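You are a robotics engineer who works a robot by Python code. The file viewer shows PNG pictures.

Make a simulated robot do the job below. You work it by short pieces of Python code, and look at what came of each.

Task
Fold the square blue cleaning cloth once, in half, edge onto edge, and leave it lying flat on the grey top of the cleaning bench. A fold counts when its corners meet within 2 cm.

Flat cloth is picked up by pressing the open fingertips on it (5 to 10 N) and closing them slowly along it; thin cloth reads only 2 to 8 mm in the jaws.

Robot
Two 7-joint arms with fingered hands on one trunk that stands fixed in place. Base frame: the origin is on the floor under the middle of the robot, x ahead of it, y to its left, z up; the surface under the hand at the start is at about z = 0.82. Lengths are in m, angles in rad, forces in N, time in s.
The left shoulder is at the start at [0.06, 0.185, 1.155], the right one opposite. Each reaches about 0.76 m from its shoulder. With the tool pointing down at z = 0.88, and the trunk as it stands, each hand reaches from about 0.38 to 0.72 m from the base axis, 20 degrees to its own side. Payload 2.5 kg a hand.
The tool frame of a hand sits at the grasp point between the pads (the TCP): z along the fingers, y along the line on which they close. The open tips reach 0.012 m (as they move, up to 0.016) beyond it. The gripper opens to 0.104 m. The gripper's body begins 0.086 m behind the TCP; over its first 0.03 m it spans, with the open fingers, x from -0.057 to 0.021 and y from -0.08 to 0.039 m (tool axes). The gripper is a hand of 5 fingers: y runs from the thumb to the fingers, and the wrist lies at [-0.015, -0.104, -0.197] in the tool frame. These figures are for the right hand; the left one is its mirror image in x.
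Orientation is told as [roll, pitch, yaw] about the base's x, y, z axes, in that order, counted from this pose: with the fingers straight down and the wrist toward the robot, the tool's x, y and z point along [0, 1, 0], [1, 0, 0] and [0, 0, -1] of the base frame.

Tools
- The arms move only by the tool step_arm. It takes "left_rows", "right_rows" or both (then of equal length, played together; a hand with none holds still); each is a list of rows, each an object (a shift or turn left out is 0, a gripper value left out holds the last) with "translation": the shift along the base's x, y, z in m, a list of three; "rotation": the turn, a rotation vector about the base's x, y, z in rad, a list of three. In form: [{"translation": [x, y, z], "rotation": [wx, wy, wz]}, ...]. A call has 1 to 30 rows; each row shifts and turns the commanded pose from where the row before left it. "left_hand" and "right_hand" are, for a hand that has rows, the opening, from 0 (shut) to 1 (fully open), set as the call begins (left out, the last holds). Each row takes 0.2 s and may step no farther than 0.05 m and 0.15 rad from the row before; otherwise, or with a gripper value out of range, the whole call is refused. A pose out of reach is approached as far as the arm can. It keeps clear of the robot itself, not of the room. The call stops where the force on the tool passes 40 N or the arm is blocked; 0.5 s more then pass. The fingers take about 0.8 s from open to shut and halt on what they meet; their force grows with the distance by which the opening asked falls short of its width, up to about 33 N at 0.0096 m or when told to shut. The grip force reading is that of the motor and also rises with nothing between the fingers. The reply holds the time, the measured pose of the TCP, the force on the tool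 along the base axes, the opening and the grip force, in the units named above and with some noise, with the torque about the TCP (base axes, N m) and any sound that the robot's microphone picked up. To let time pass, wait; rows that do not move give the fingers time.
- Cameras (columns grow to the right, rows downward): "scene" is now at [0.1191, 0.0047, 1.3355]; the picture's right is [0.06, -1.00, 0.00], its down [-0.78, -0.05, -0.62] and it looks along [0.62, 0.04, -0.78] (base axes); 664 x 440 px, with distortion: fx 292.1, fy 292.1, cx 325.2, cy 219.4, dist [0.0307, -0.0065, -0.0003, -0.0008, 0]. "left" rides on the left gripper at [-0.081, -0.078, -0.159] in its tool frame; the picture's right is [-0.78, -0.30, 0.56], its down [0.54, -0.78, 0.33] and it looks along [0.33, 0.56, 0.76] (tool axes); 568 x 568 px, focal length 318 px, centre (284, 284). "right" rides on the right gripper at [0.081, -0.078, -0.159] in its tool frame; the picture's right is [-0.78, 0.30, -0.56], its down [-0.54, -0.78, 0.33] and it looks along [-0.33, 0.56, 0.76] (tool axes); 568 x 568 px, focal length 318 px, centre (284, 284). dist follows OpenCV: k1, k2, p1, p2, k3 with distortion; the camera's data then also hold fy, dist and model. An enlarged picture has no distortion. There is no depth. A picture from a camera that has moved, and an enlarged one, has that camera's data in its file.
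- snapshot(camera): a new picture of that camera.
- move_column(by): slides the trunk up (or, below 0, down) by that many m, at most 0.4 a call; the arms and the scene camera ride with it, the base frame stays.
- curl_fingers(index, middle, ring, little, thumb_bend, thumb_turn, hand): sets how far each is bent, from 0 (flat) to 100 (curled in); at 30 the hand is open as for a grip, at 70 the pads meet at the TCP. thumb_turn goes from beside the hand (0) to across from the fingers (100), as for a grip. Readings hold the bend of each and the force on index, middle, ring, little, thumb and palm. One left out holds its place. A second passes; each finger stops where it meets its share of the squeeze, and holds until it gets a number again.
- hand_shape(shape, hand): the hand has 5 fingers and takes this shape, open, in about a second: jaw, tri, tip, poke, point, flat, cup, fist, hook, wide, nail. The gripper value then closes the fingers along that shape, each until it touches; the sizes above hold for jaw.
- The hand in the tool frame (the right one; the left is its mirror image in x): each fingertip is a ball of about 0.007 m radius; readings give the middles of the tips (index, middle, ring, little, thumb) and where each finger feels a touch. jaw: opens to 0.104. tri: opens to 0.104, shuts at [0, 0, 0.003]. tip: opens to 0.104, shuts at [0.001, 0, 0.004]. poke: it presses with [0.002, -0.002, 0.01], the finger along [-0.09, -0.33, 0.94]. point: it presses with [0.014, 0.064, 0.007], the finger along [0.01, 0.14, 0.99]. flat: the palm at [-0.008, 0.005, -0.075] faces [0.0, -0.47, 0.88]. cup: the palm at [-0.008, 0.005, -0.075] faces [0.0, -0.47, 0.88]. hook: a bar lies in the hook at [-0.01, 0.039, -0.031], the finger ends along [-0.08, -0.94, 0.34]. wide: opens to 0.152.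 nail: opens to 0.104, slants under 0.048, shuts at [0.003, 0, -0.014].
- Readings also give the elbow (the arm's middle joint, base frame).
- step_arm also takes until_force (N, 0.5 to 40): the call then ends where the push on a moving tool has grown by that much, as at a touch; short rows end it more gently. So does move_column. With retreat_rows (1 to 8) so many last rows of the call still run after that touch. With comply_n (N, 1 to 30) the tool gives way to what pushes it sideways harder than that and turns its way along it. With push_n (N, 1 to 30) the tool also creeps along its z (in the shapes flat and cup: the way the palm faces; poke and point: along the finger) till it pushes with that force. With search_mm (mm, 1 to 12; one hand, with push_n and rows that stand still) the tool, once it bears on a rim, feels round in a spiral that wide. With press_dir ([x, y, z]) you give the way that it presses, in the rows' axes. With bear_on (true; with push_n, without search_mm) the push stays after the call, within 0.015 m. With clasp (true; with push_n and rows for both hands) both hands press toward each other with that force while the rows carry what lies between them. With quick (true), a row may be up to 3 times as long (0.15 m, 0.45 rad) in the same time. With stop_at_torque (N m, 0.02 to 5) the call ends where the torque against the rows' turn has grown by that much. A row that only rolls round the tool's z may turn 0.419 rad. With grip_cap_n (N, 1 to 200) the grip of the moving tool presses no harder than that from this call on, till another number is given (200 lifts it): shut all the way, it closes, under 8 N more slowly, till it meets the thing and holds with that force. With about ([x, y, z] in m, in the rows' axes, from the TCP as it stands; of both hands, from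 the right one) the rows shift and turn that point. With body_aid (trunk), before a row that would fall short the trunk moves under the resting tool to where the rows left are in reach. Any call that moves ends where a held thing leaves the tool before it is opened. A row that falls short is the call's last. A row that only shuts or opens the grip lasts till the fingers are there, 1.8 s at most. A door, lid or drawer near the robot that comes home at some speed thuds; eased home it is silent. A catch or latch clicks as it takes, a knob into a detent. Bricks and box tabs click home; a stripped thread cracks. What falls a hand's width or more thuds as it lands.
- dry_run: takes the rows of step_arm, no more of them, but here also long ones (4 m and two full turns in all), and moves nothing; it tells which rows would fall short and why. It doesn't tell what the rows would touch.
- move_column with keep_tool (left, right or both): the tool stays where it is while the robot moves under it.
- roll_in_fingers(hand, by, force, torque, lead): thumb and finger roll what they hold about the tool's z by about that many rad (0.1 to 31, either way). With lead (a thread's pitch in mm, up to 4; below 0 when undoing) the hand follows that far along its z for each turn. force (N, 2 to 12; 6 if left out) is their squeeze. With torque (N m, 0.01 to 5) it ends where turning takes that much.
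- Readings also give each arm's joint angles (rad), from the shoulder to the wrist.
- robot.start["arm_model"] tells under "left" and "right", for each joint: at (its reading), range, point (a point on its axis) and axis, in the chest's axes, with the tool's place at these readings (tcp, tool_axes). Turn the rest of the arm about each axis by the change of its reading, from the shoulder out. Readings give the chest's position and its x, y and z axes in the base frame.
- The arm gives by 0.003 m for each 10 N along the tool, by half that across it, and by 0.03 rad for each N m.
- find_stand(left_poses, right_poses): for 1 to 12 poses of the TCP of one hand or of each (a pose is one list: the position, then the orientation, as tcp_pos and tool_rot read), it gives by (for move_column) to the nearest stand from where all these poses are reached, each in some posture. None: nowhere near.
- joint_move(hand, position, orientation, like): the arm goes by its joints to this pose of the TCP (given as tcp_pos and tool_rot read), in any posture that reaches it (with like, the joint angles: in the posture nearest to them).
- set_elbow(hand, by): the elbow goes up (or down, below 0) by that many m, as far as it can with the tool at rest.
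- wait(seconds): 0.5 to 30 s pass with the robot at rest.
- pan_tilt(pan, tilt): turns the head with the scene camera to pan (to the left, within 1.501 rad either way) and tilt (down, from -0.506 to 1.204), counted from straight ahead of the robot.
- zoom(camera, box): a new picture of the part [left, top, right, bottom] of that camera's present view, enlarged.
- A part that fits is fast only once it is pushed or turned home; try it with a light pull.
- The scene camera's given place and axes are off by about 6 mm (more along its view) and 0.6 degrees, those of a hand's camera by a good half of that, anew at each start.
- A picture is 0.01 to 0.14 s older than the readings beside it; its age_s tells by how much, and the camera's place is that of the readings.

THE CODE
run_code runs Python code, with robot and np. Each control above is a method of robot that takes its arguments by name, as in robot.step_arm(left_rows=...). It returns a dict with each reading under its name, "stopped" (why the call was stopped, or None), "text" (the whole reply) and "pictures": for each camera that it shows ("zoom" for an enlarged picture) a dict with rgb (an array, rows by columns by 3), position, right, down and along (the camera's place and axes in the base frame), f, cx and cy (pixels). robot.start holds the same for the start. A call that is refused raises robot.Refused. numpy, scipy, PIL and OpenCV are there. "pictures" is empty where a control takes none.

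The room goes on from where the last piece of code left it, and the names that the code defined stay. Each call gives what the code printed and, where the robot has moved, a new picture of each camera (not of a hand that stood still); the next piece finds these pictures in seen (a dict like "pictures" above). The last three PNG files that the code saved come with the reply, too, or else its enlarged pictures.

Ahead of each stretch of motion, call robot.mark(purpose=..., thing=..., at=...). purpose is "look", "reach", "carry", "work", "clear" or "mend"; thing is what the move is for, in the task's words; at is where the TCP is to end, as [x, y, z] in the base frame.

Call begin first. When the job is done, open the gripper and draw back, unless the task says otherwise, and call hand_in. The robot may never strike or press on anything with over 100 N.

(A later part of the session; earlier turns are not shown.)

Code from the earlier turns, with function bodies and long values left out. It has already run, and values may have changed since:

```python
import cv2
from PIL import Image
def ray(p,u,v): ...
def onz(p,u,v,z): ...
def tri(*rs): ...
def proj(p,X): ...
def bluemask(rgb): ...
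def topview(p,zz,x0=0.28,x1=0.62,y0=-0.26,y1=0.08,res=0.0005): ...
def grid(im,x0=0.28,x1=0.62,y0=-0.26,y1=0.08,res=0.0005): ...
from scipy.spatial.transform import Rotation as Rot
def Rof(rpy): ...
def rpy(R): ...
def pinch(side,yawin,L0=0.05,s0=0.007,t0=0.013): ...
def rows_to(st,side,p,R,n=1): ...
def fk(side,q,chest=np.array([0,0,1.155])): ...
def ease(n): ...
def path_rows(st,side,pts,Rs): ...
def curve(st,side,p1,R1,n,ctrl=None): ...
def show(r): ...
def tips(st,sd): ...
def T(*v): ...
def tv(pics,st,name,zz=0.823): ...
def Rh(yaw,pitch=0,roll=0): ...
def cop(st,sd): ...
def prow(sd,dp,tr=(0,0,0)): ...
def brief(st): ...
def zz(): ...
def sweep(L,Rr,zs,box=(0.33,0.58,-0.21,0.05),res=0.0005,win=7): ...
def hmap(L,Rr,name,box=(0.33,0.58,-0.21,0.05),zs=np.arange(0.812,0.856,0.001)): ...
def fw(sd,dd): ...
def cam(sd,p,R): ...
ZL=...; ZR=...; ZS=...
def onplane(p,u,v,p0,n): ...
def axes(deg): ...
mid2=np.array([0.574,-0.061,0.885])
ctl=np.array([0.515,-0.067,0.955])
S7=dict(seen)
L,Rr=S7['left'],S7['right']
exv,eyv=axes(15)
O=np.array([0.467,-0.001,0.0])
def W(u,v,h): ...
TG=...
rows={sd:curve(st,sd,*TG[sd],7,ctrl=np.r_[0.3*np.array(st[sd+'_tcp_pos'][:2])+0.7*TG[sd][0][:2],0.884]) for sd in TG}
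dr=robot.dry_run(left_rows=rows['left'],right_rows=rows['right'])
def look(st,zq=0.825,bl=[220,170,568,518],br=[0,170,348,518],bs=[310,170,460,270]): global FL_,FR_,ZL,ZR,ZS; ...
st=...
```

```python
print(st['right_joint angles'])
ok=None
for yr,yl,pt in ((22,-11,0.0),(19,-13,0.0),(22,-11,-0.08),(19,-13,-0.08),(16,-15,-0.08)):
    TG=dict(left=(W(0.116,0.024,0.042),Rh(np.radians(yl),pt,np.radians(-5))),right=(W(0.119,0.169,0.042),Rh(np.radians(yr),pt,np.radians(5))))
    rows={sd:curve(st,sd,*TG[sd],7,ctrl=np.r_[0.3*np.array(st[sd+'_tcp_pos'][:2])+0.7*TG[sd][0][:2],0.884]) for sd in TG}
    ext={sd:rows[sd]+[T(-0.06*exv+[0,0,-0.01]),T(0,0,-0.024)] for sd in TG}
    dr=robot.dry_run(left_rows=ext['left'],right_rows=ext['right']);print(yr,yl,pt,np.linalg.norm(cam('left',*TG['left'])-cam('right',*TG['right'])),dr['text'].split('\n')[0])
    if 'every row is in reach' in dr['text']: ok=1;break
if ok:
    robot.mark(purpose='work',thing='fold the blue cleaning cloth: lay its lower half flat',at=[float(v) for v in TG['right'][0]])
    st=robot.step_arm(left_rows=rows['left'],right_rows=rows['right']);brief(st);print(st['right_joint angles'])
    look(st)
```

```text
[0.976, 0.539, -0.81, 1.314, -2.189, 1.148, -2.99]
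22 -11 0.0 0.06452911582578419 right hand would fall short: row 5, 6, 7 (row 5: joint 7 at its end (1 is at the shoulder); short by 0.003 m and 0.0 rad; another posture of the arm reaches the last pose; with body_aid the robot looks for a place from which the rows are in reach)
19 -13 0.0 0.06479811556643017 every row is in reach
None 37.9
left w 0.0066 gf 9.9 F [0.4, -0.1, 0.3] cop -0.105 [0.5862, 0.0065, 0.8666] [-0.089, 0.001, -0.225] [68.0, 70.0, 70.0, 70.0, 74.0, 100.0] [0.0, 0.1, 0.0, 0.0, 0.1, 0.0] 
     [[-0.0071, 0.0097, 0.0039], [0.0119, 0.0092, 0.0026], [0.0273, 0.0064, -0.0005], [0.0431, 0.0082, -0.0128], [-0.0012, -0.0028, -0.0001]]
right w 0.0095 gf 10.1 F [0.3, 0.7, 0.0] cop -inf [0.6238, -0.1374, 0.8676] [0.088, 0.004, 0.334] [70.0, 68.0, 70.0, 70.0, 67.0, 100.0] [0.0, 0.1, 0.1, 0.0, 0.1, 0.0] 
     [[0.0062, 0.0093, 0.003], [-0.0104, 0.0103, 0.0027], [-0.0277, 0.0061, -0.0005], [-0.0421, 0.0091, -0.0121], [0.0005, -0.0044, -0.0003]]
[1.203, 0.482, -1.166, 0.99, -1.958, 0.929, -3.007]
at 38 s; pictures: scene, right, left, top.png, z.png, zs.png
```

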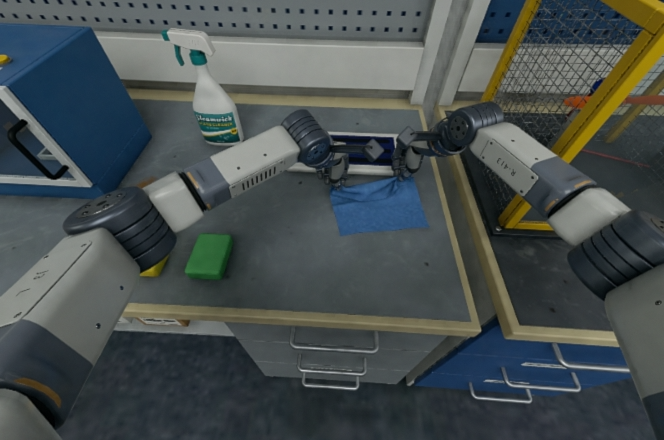

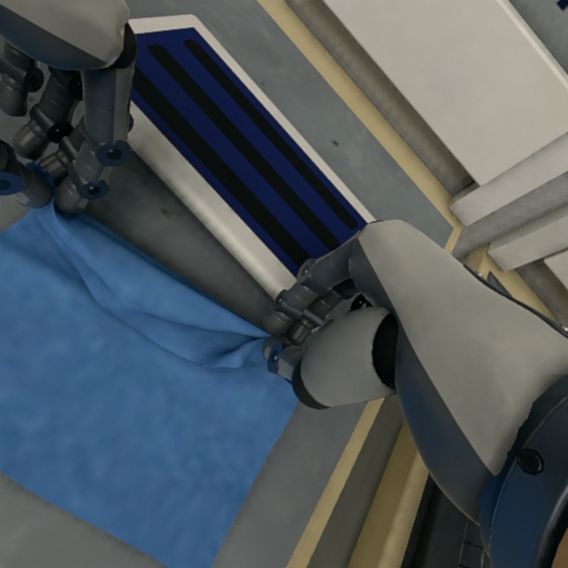

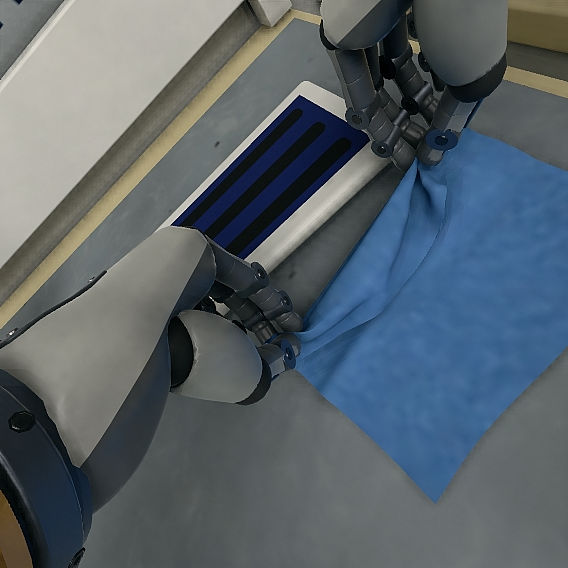

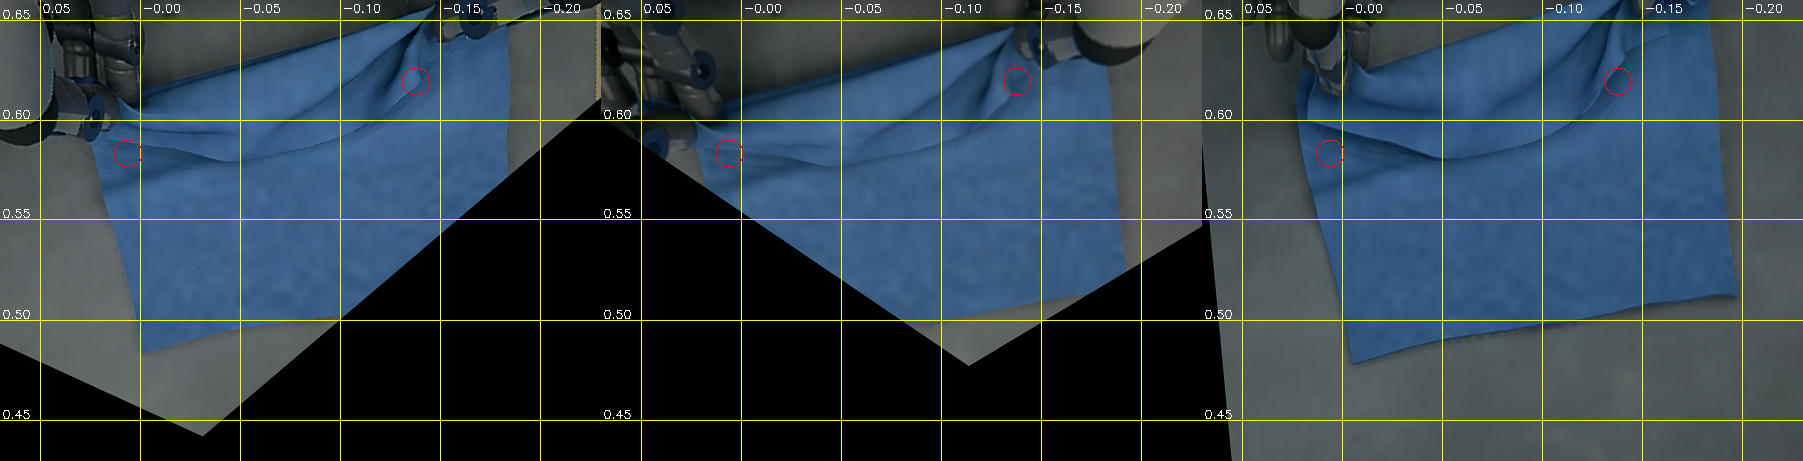

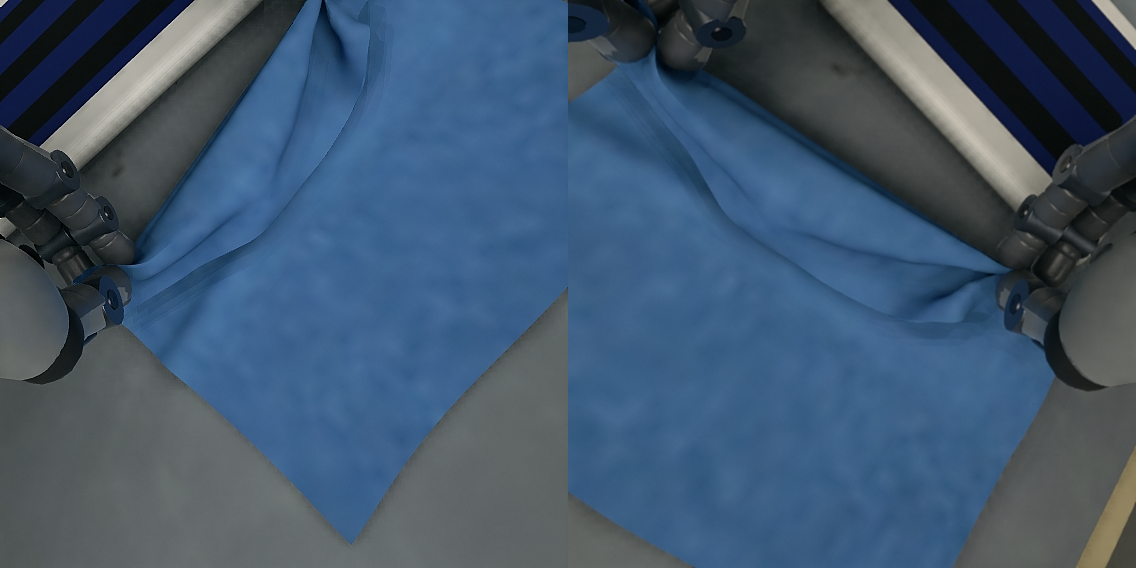

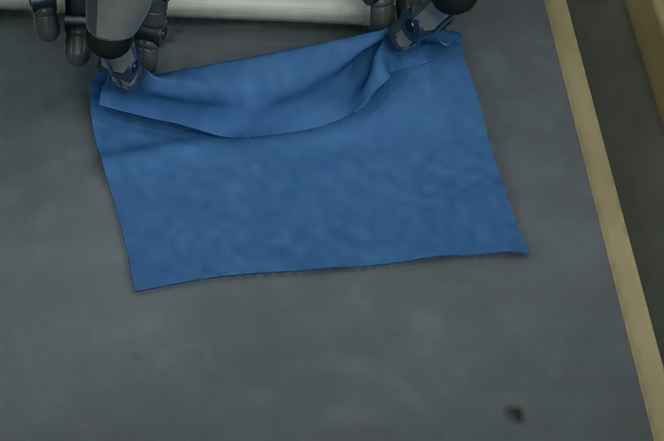

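```python
from scipy.interpolate import PchipInterpolator
exv,eyv=axes(9);O=np.array([0.481,-0.002,0.0])
def UV(p): d_=np.array(p)[:2]-O[:2];return np.array([d_@exv[:2],-d_@eyv[:2]])
def through(st,sd,pts,R1,n):
    p0=np.array(st[sd+'_tcp_pos']);Ra=Rof(st[sd+'_tool_rot']);dr=(R1*Ra.inv()).as_rotvec()
    Pp=np.array([p0]+list(pts));f=PchipInterpolator(np.linspace(0,1,len(Pp)),Pp);ts=np.linspace(0,1,n+1)[1:]
    return path_rows(st,sd,[f(t) for t in ts],[Rot.from_rotvec(dr*e)*Ra for e in ease(n)[1:]])
print([UV(st[sd+'_tcp_pos']) for sd in ('left','right')])
PT=dict(left=[W(0.098,0.009,0.035),W(0.082,0.010,0.032),W(0.068,0.011,0.024),W(0.071,0.011,0.015)],
        right=[W(0.098,0.156,0.046),W(0.072,0.157,0.042),W(0.051,0.157,0.027),W(0.055,0.157,0.015)])
RT=dict(left=Rh(np.radians(-2),0.0,np.radians(-3)),right=Rh(np.radians(28),0.0,np.radians(4)))
rows={sd:through(st,sd,PT[sd],RT[sd],12) for sd in PT}
def camgap(st,rows):
    out=[];cur={sd:(np.array(st[sd+'_tcp_pos']),Rof(st[sd+'_tool_rot'])) for sd in ('left','right')}
    for i in range(len(next(iter(rows.values())))):
        for sd in rows:
            r=rows[sd][i];cur[sd]=(cur[sd][0]+r.get('translation',[0,0,0]),Rot.from_rotvec(r.get('rotation',[0,0,0]))*cur[sd][1])
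        out.append(np.linalg.norm(cam('left',*cur['left'])-cam('right',*cur['right'])))
    return np.array(out)
print(camgap(st,rows))
dr=robot.dry_run(left_rows=rows['left'],right_rows=rows['right']);print(dr['text'])
if 'every row is in reach' in dr['text'] and camgap(st,rows).min()>0.05:
    robot.mark(purpose='work',thing='fold the blue cleaning cloth: lay the held half on the lower half',at=[float(v) for v in PT['right'][-1]])
    st=robot.step_arm(left_rows=rows['left'],right_rows=rows['right']);brief(st);print(st['right_joint angles'])
    look(st,bl=[250,100,568,418],br=[0,130,348,478])
```

```text
[array([0.1052, 0.0081]), array([0.1199, 0.1561])]
[0.0654 0.0635 0.0617 0.06   0.0586 0.0574 0.0563 0.0554 0.0549 0.0545
 0.0542 0.0539]
every row is in reach
left fingertips at the last pose, as now bent (base frame): [[0.562, -0.009, 0.836], [0.562, 0.009, 0.836], [0.559, 0.025, 0.838], [0.562, 0.042, 0.85], [0.55, -0.002, 0.84]]
right fingertips at the last pose, as now bent (base frame): [[0.566, -0.136, 0.837], [0.575, -0.151, 0.836], [0.579, -0.167, 0.838], [0.589, -0.18, 0.848], [0.556, -0.147, 0.839]]
None 40.9
left w 0.0066 gf 9.8 F [-0.1, -0.9, 0.5] cop -0.078 [0.5527, -0.0024, 0.8404] [-0.053, 0.0, -0.034] [68.0, 70.0, 70.0, 70.0, 74.0, 100.0] [0.0, 0.1, 0.0, 0.0, 0.0, 0.0] 
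     [[-0.0071, 0.0097, 0.0039], [0.0119, 0.0092, 0.0026], [0.0273, 0.0064, -0.0005], [0.0431, 0.0082, -0.0128], [-0.0012, -0.0028, -0.0001]]
right w 0.0095 gf 10.3 F [1.1, 0.8, 0.5] cop -0.003 [0.5595, -0.1463, 0.8393] [0.074, -0.002, 0.49] [70.0, 68.0, 70.0, 70.0, 67.0, 100.0] [0.0, 0.0, 0.0, 0.1, 0.1, 0.0] 
     [[0.0062, 0.0093, 0.003], [-0.0104, 0.0103, 0.0027], [-0.0277, 0.0061, -0.0005], [-0.0421, 0.0091, -0.0121], [0.0005, -0.0044, -0.0003]]
[1.117, 0.724, -1.276, 1.349, -1.897, 0.829, -3.016]
at 41 s; pictures: scene, right, left, top.png, z.png, zs.png
```

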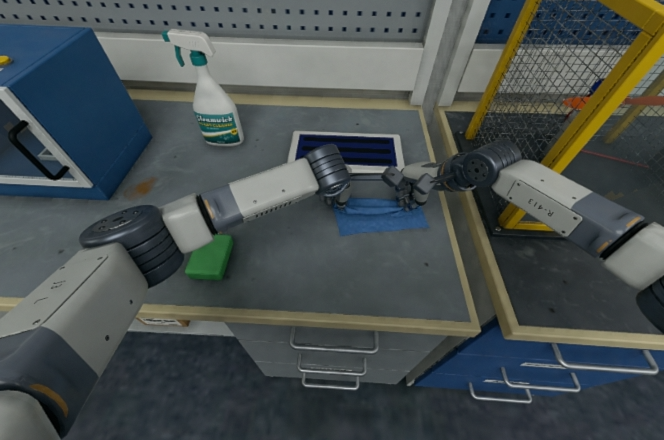

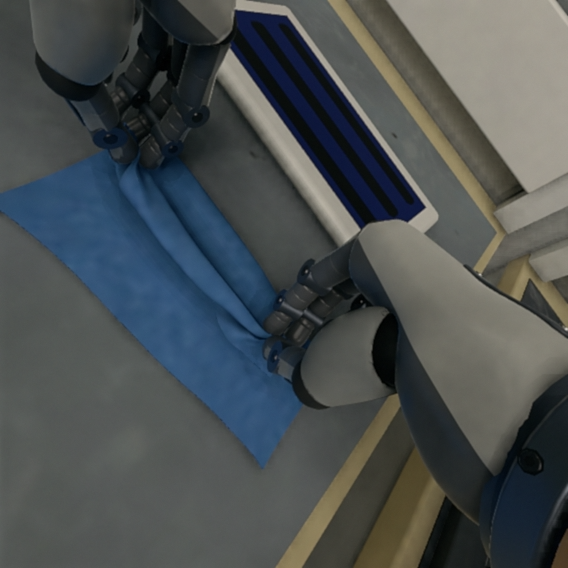

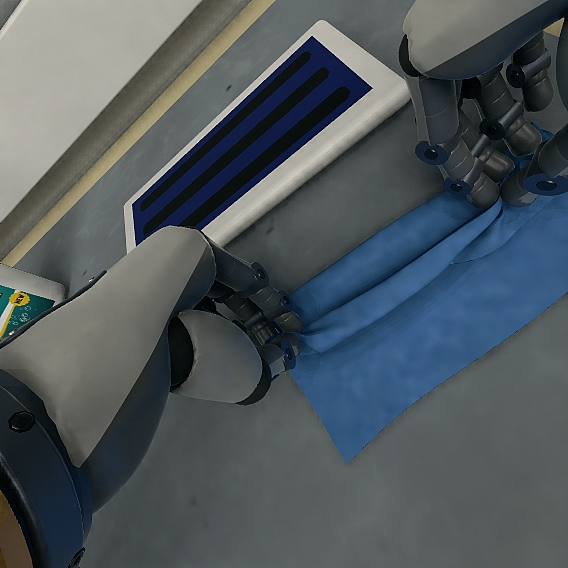

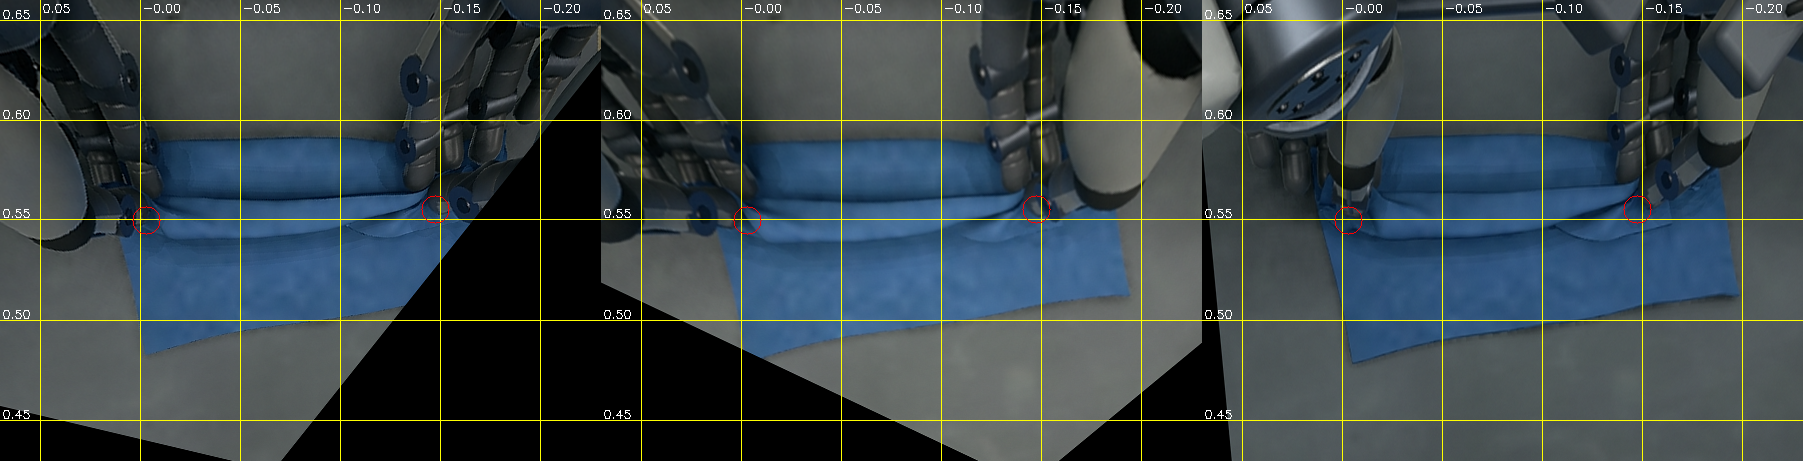

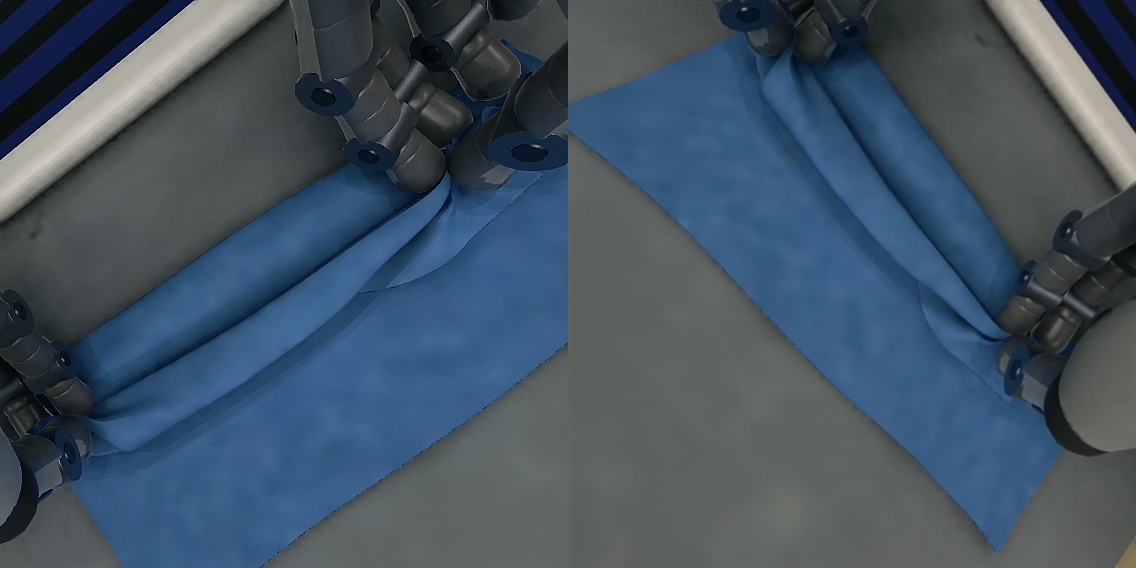

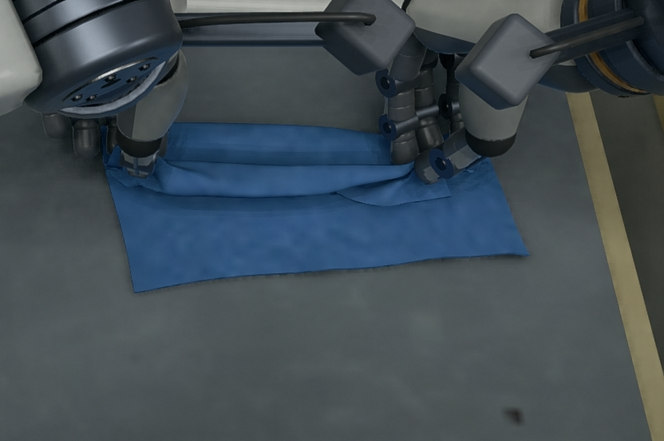

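```python
PT=dict(left=[W(0.074,0.011,0.017),W(0.077,0.011,0.015)],right=[W(0.070,0.157,0.020),W(0.084,0.157,0.015)])
for yr,yl in ((23,-8),(21,-10),(19,-12)):
    RT=dict(left=Rh(np.radians(yl),0.0,np.radians(-4)),right=Rh(np.radians(yr),0.0,np.radians(4)))
    rows={sd:through(st,sd,PT[sd],RT[sd],6) for sd in PT}
    dr=robot.dry_run(left_rows=rows['left'],right_rows=rows['right']);print(camgap(st,rows),dr['text'].split('\n')[0])
    if 'every row is in reach' in dr['text'] and camgap(st,rows).min()>0.048:
        robot.mark(purpose='work',thing='square the fold of the blue cleaning cloth',at=[float(v) for v in PT['right'][-1]])
        st=robot.step_arm(left_rows=rows['left'],right_rows=rows['right']);brief(st);print(st['right_joint angles'])
        look(st,bl=[250,100,568,418],br=[0,130,348,478]);break
```

```text
[0.0516 0.0515 0.0521 0.0529 0.0538 0.0542] every row is in reach
None 42.6
left w 0.0066 gf 10.1 F [0.1, -0.4, -0.7] cop -0.034 [0.5585, 0.0012, 0.8395] [-0.068, -0.001, -0.137] [68.0, 70.0, 70.0, 70.0, 74.0, 100.0] [0.0, 0.1, 0.0, 0.0, 0.1, 0.0] 
     [[-0.0071, 0.0097, 0.0039], [0.0119, 0.0092, 0.0026], [0.0273, 0.0064, -0.0005], [0.0431, 0.0082, -0.0128], [-0.0012, -0.0028, -0.0001]]
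right w 0.0095 gf 9.8 F [0.4, 0.0, 0.1] cop 0.144 [0.5913, -0.1433, 0.841] [0.069, 0.001, 0.4] [70.0, 68.0, 70.0, 70.0, 67.0, 100.0] [0.1, 0.0, 0.0, 0.0, 0.0, 0.0] 
     [[0.0062, 0.0093, 0.003], [-0.0104, 0.0103, 0.0027], [-0.0277, 0.0061, -0.0005], [-0.0421, 0.0091, -0.0121], [0.0005, -0.0044, -0.0003]]
[1.175, 0.625, -1.319, 1.192, -1.911, 0.819, -2.96]
at 43 s; pictures: scene, right, left, top.png, z.png, zs.png
```

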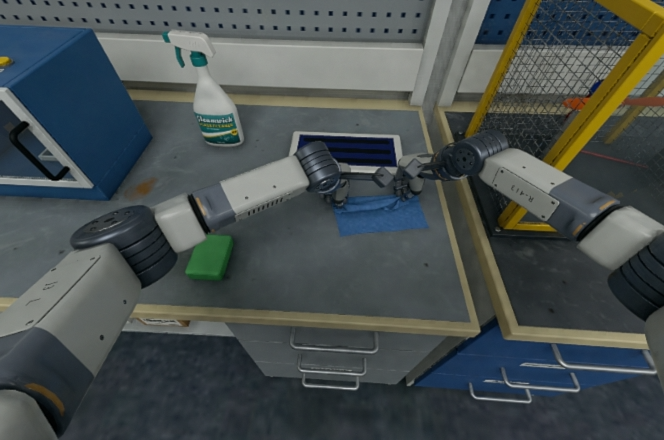

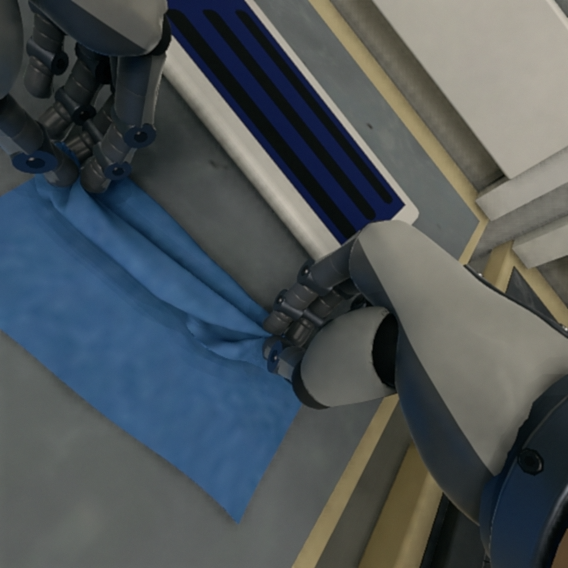

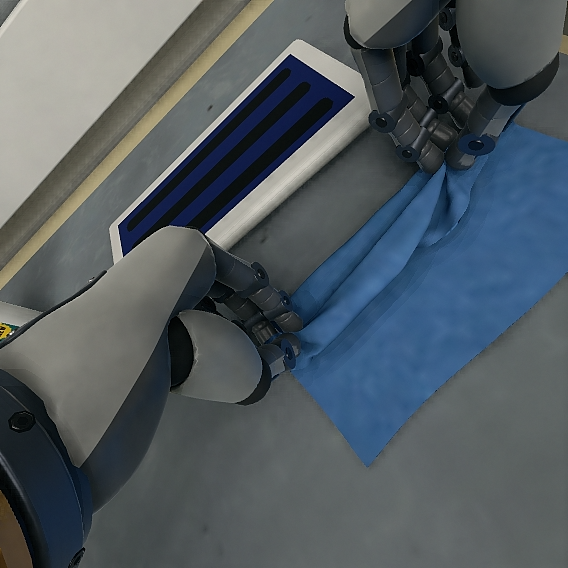

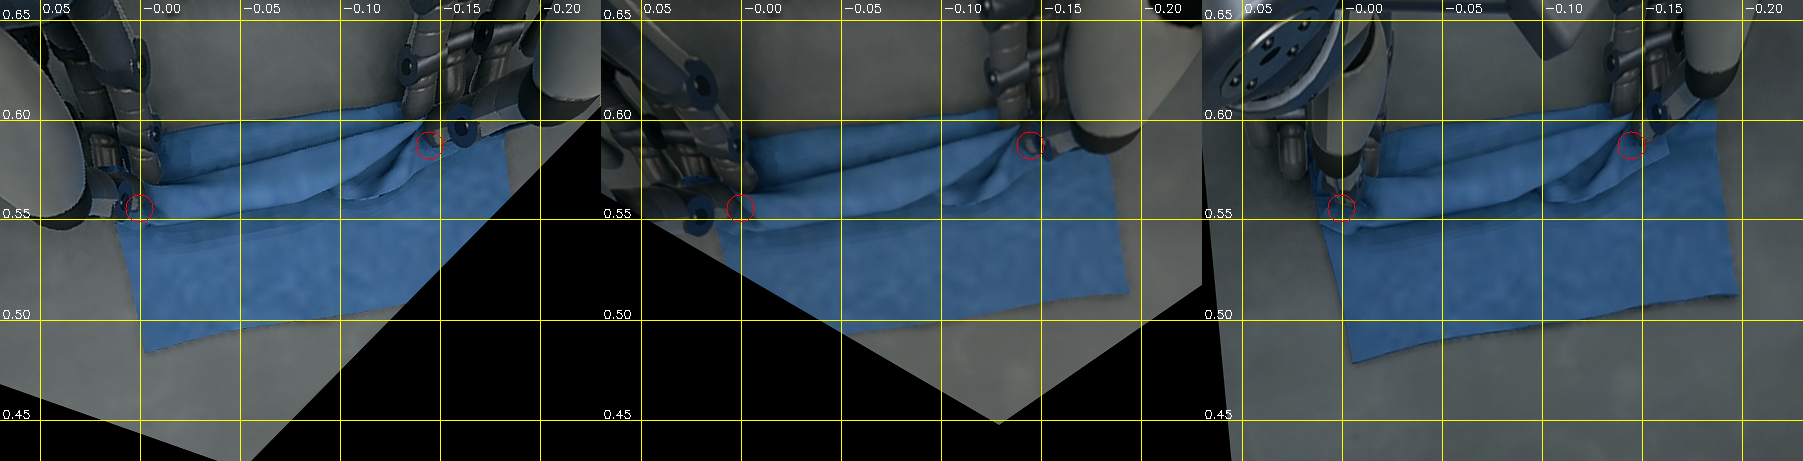

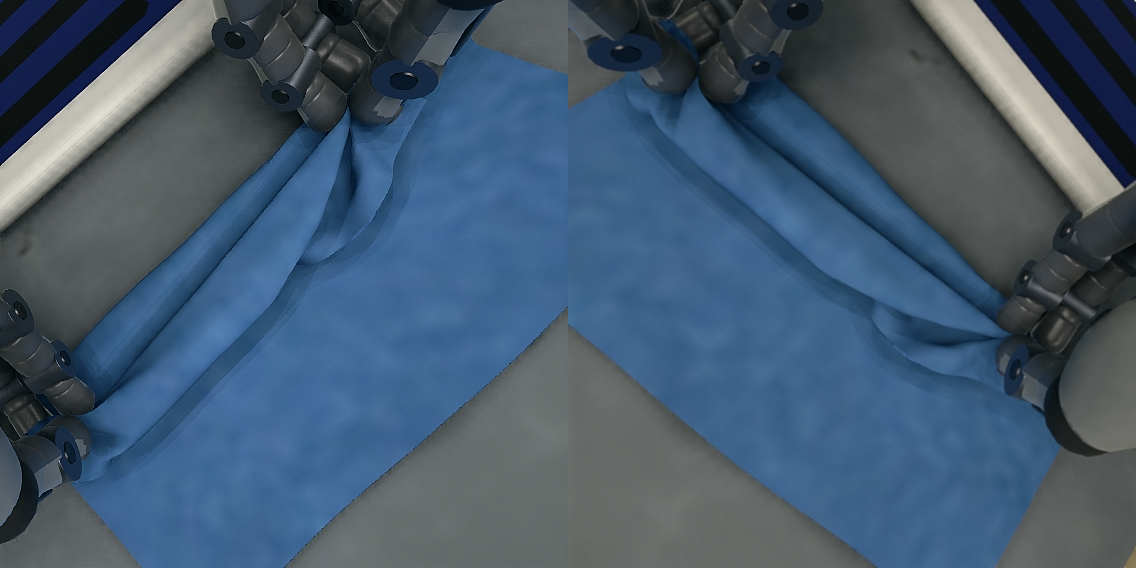

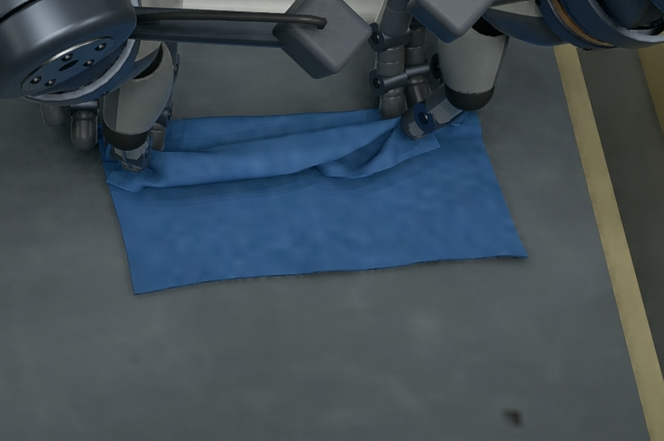

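```python
SD=('left','right')
def yf(g): return 0.007+g*0.052
def pose_for(F,yaw,pitch,roll,yfing):
    return F-np.array([np.cos(yaw),np.sin(yaw)])*yfing,Rh(yaw,pitch,roll)
robot.mark(purpose='work',thing='smooth the top half of the blue cleaning cloth out to its corners',at=[0.556,-0.158,0.836])
st=robot.step_arm(left_rows=[T(0,0,-0.001)]+[T(0,0,0)]*2,right_rows=[T(0,0,-0.002)]+[T(0,0,0)]*2,push_n=3)
brief(st)
CUR={sd:dict(yaw=st[sd+'_tool_rot'][2],pitch=0.0,roll=st[sd+'_tool_rot'][0]) for sd in SD}
FP={sd:np.array(st[sd+'_tcp_pos'][:2])+0.010*np.array([np.cos(CUR[sd]['yaw']),np.sin(CUR[sd]['yaw'])]) for sd in SD}
for sd in SD: CUR[sd]['p']=np.array(st[sd+'_tcp_pos'][:2])
Y0={sd:CUR[sd]['yaw'] for sd in SD};Y1=dict(left=np.radians(7),right=np.radians(28))
def openstep(g,frac,dp=None,push=3.5):
    global st
    rows={}
    for sd in SD:
        c_=CUR[sd];Rold=Rh(c_['yaw'],c_['pitch'],c_['roll'])
        c_['yaw']=Y0[sd]+(Y1[sd]-Y0[sd])*frac
        if dp: c_['pitch']+=dp[sd]
        p,R=pose_for(FP[sd],c_['yaw'],c_['pitch'],c_['roll'],max(yf(g),0.010))
        d_=p-c_['p'];c_['p']=p
        rows[sd]=[dict(translation=[float(d_[0]),float(d_[1]),0.0],rotation=[float(v) for v in (R*Rold.inv()).as_rotvec()]),T(0,0,0)]
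    st=robot.step_arm(left_rows=rows['left'],right_rows=rows['right'],left_hand=g,right_hand=g,push_n=push)
    print('g',g,st['stopped'],st['clock'])
    for sd in SD:
        tp=tips(st,sd);print('  ',sd,'F',st[sd+'_force'],'cop %.3f'%cop(st,sd),'z',st[sd+'_tcp_pos'][2],'pitch',st[sd+'_tool_rot'][1],'thumb',UV(tp[4]),tp[4][2].round(4),'idx',UV(tp[0]),tp[0][2].round(4),'mid',tp[1][2].round(4))
openstep(0.13,0.2,dict(left=-0.01,right=-0.01))
openstep(0.23,0.4)
look(st,bl=[250,100,568,418],br=[0,130,348,478])
```

```text
None 43.6
left w 0.0066 gf 10.1 F [0.4, 0.6, 0.7] cop 0.074 [0.5568, 0.0007, 0.8357] [-0.068, -0.001, -0.137] [68.0, 70.0, 70.0, 70.0, 74.0, 100.0] [0.0, 0.0, 0.0, 0.0, 0.0, 0.0] 
     [[-0.0071, 0.0097, 0.0039], [0.0119, 0.0092, 0.0026], [0.0273, 0.0064, -0.0005], [0.0431, 0.0082, -0.0128], [-0.0012, -0.0028, -0.0001]]
right w 0.0095 gf 9.8 F [0.7, 1.0, 0.5] cop 0.051 [0.5895, -0.1426, 0.8359] [0.07, 0.001, 0.404] [70.0, 68.0, 70.0, 70.0, 67.0, 100.0] [0.0, 0.1, 0.0, 0.0, 0.1, 0.0] 
     [[0.0062, 0.0093, 0.003], [-0.0104, 0.0103, 0.0027], [-0.0277, 0.0061, -0.0005], [-0.0421, 0.0091, -0.0121], [0.0005, -0.0044, -0.0003]]
g 0.13 None 44.5
   left F [0.4, -0.2, 0.4] cop -0.036 z 0.8344 pitch -0.012 thumb [0.0577 0.0066] 0.8307 idx [0.0835 0.019 ] 0.8312 mid 0.8296
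   right F [0.0, 0.0, 1.0] cop 0.001 z 0.8352 pitch -0.016 thumb [0.0679 0.1594] 0.8326 idx [0.0944 0.1462] 0.8318 mid 0.8308
g 0.23 None 45.5
   left F [0.3, 0.3, 2.2] cop -0.011 z 0.8345 pitch -0.012 thumb [0.0478 0.0053] 0.831 idx [0.0829 0.0187] 0.8303 mid 0.8309
   right F [0.4, 0.0, 2.0] cop 0.003 z 0.8326 pitch -0.016 thumb [0.0591 0.1634] 0.8299 idx [0.0935 0.148 ] 0.8294 mid 0.8286
at 46 s; pictures: scene, right, left, top.png, z.png, zs.png
```

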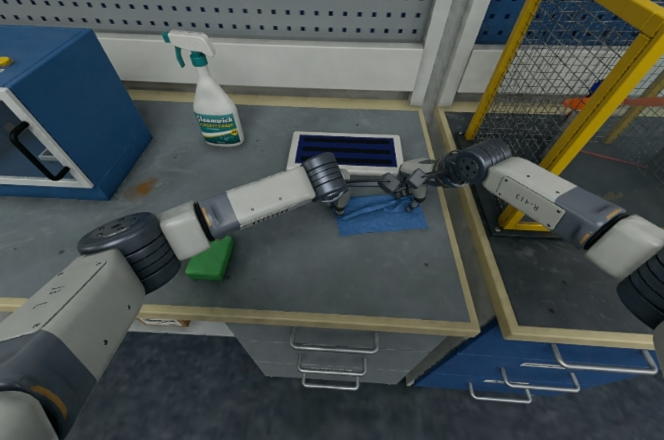

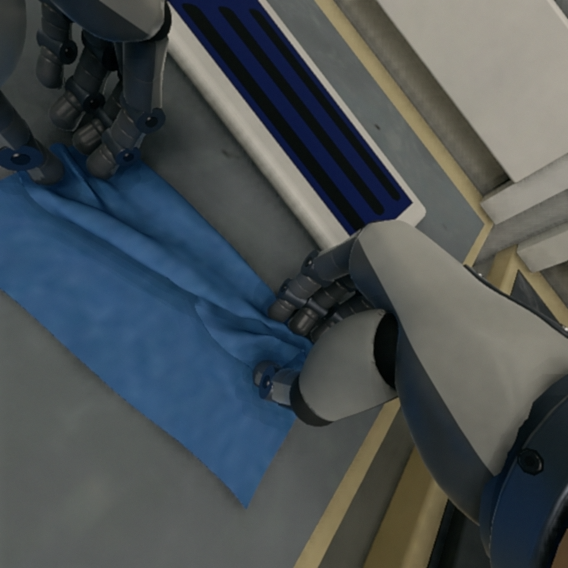

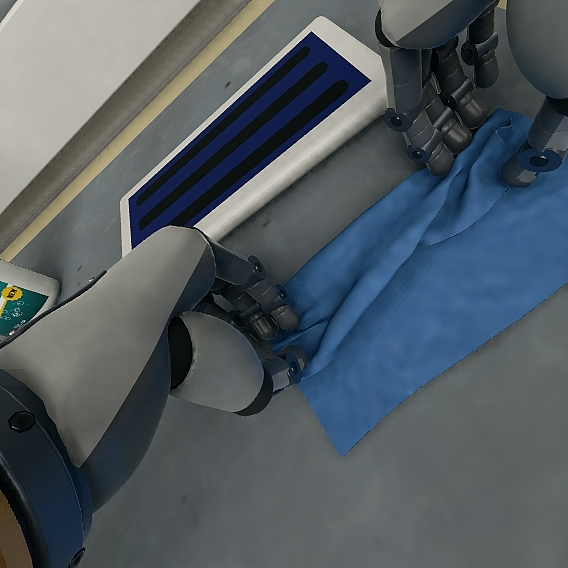

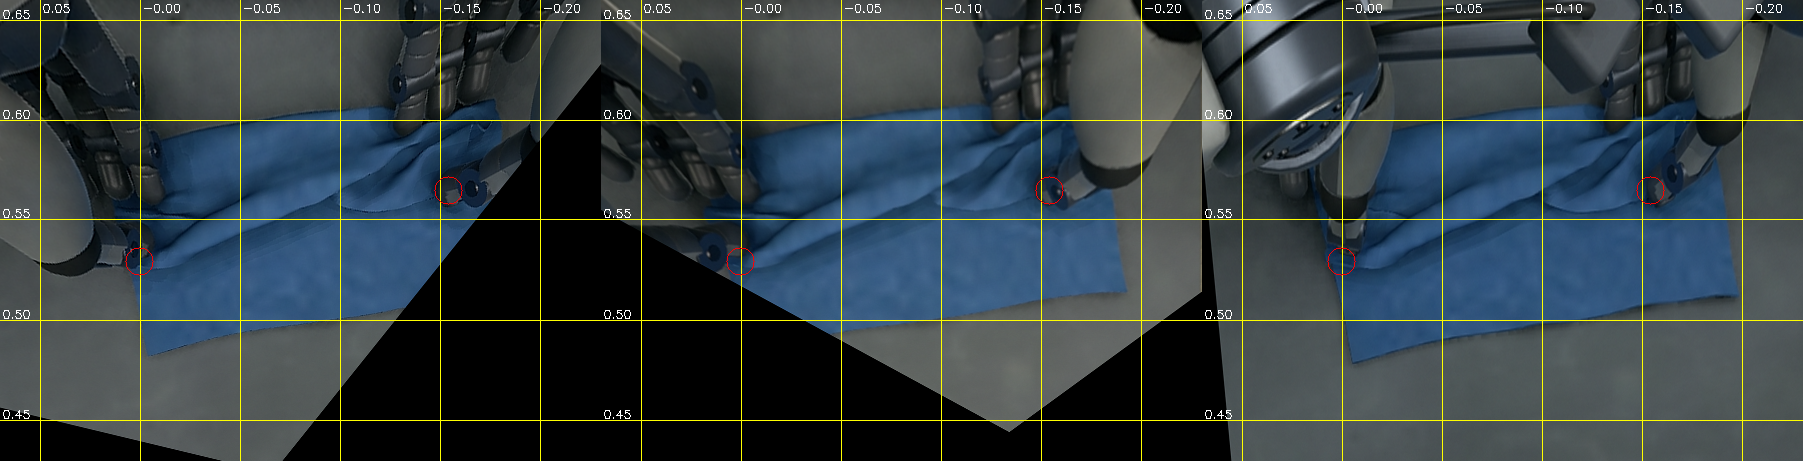

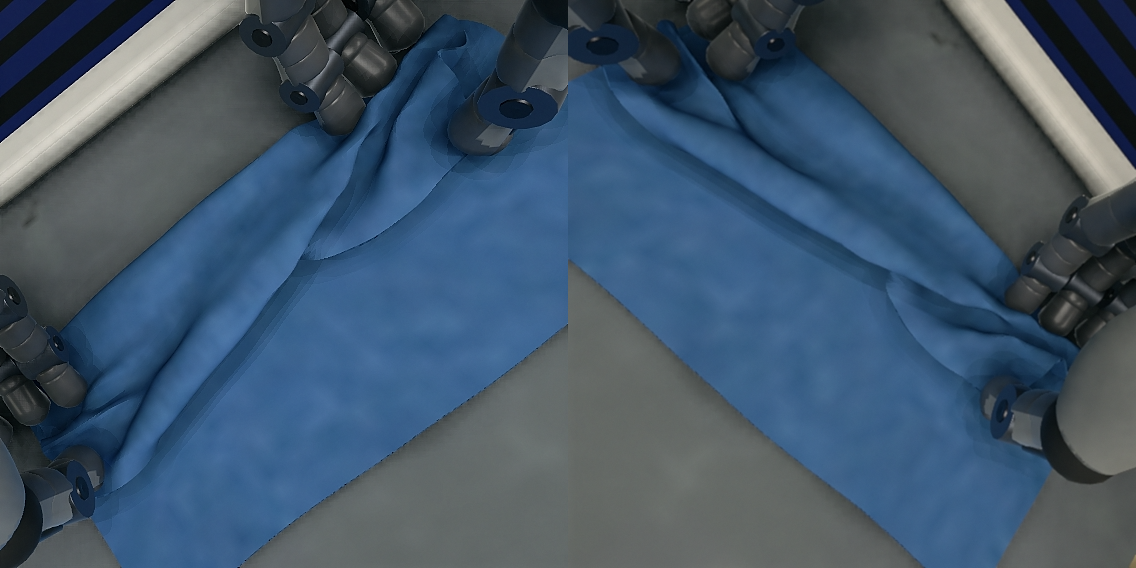

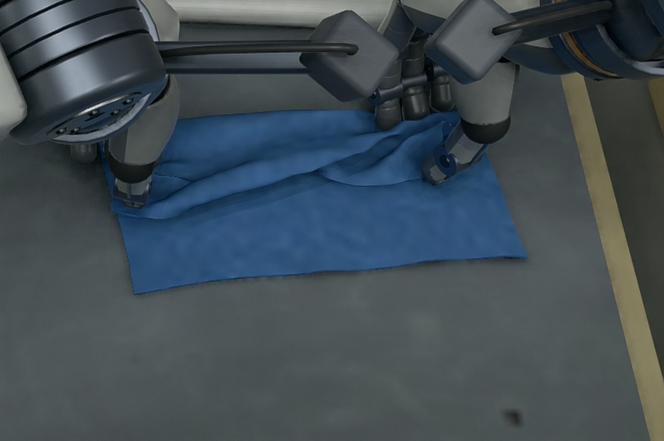

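```python
a1=robot.zoom(camera='left',box=[455,95,568,208])['pictures']['zoom']
a2=robot.zoom(camera='right',box=[215,320,325,430])['pictures']['zoom']
a3=robot.zoom(camera='left',box=[255,300,355,400])['pictures']['zoom']
a4=robot.zoom(camera='right',box=[0,130,100,230])['pictures']['zoom']
for p,sd in ((a1,'right'),(a2,'right'),(a3,'left'),(a4,'left')):
    t=tips(st,sd)[4].copy();t[2]=0.8235;q=proj(p,t);print(q)
    p['rgb']=np.clip((p['rgb']/255.)**0.7*255,0,255).astype(np.uint8).copy();cv2.circle(p['rgb'],(int(q[0]),int(q[1])),4,(255,0,0),1)
Image.fromarray(np.vstack([np.hstack([a1['rgb'],a2['rgb']]),np.hstack([a3['rgb'],a4['rgb']])])).save('z.png')
a5=robot.zoom(camera='scene',box=[385,185,440,225])['pictures']['zoom'];Image.fromarray(a5['rgb']).save('zs.png')
```

```text
[316.1147 415.3743]
[246.797  293.0752]
[273.2891 428.5396]
[159.4201 312.5622]
at 46 s; pictures: z.png, zs.png
```

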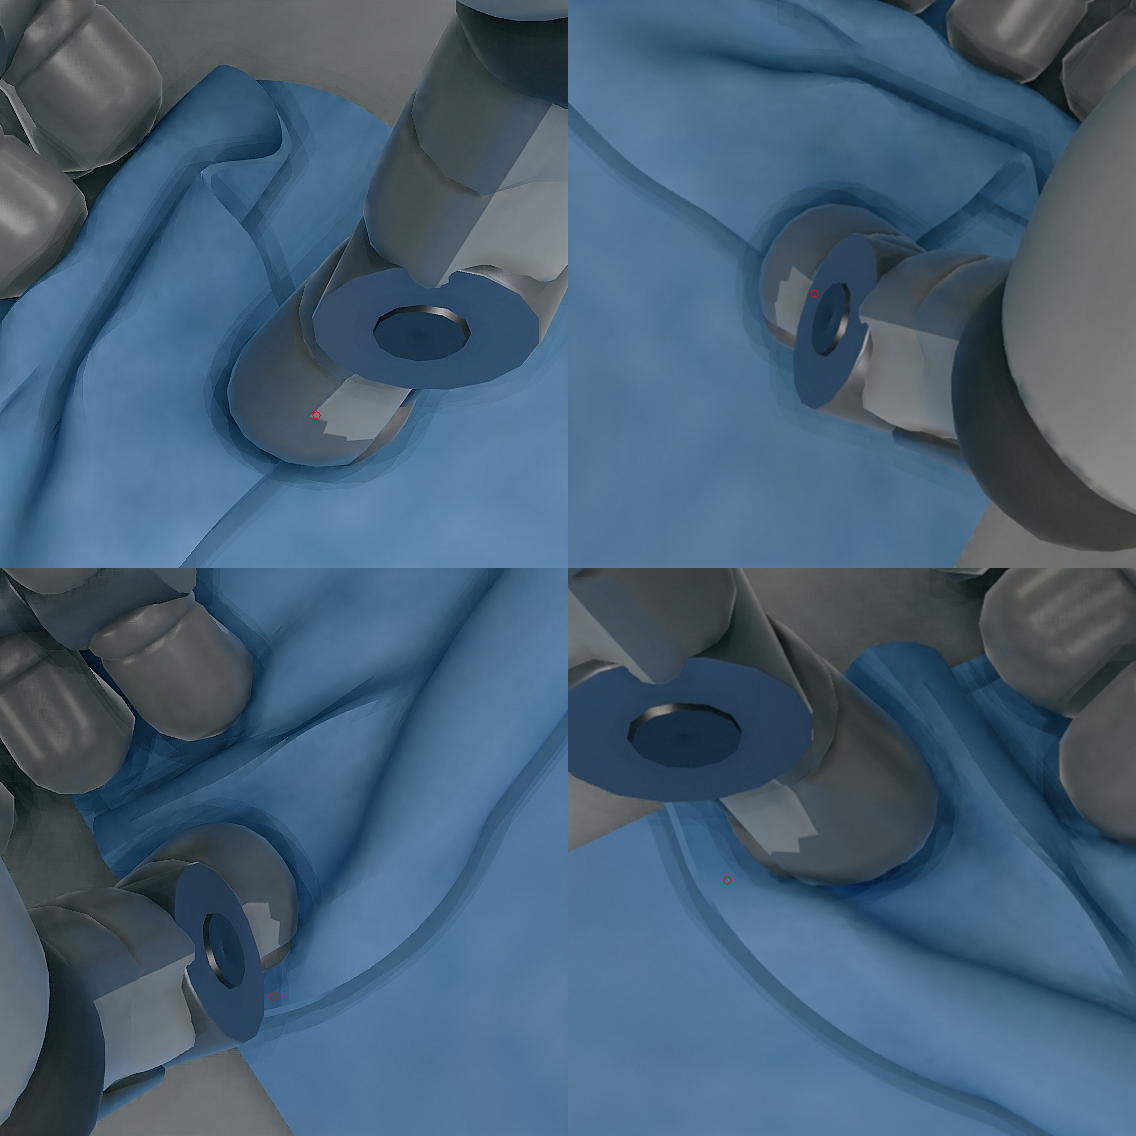

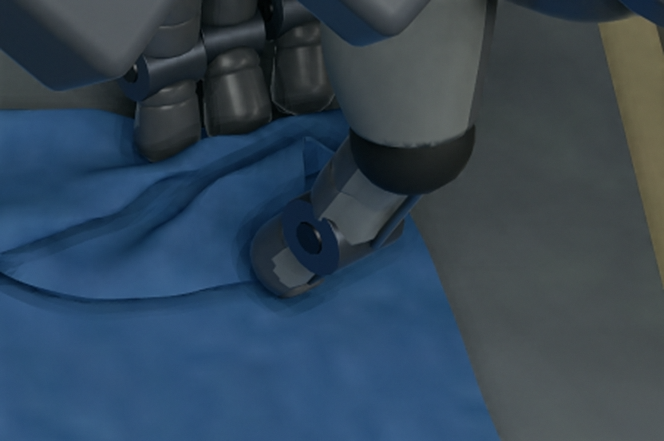

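```python
Y1=dict(left=np.radians(9),right=np.radians(28))
FP['right']=FP['right']-0.003*eyv[:2]
openstep(0.33,0.65,dict(left=0.0,right=-0.012),push=3)
look(st,bl=[250,70,568,388],br=[0,130,348,478])
```

```text
g 0.33 None 46.9
   left F [-0.1, 0.4, 2.9] cop 0.000 z 0.8335 pitch -0.01 thumb [0.0362 0.0093] 0.8303 idx [0.0844 0.0206] 0.8301 mid 0.8304
   right F [1.0, 0.5, 2.7] cop -0.011 z 0.8324 pitch -0.022 thumb [0.049  0.1719] 0.8292 idx [0.0938 0.1516] 0.829 mid 0.8286
at 48 s; pictures: scene, right, left, top.png, z.png, zs.png
```

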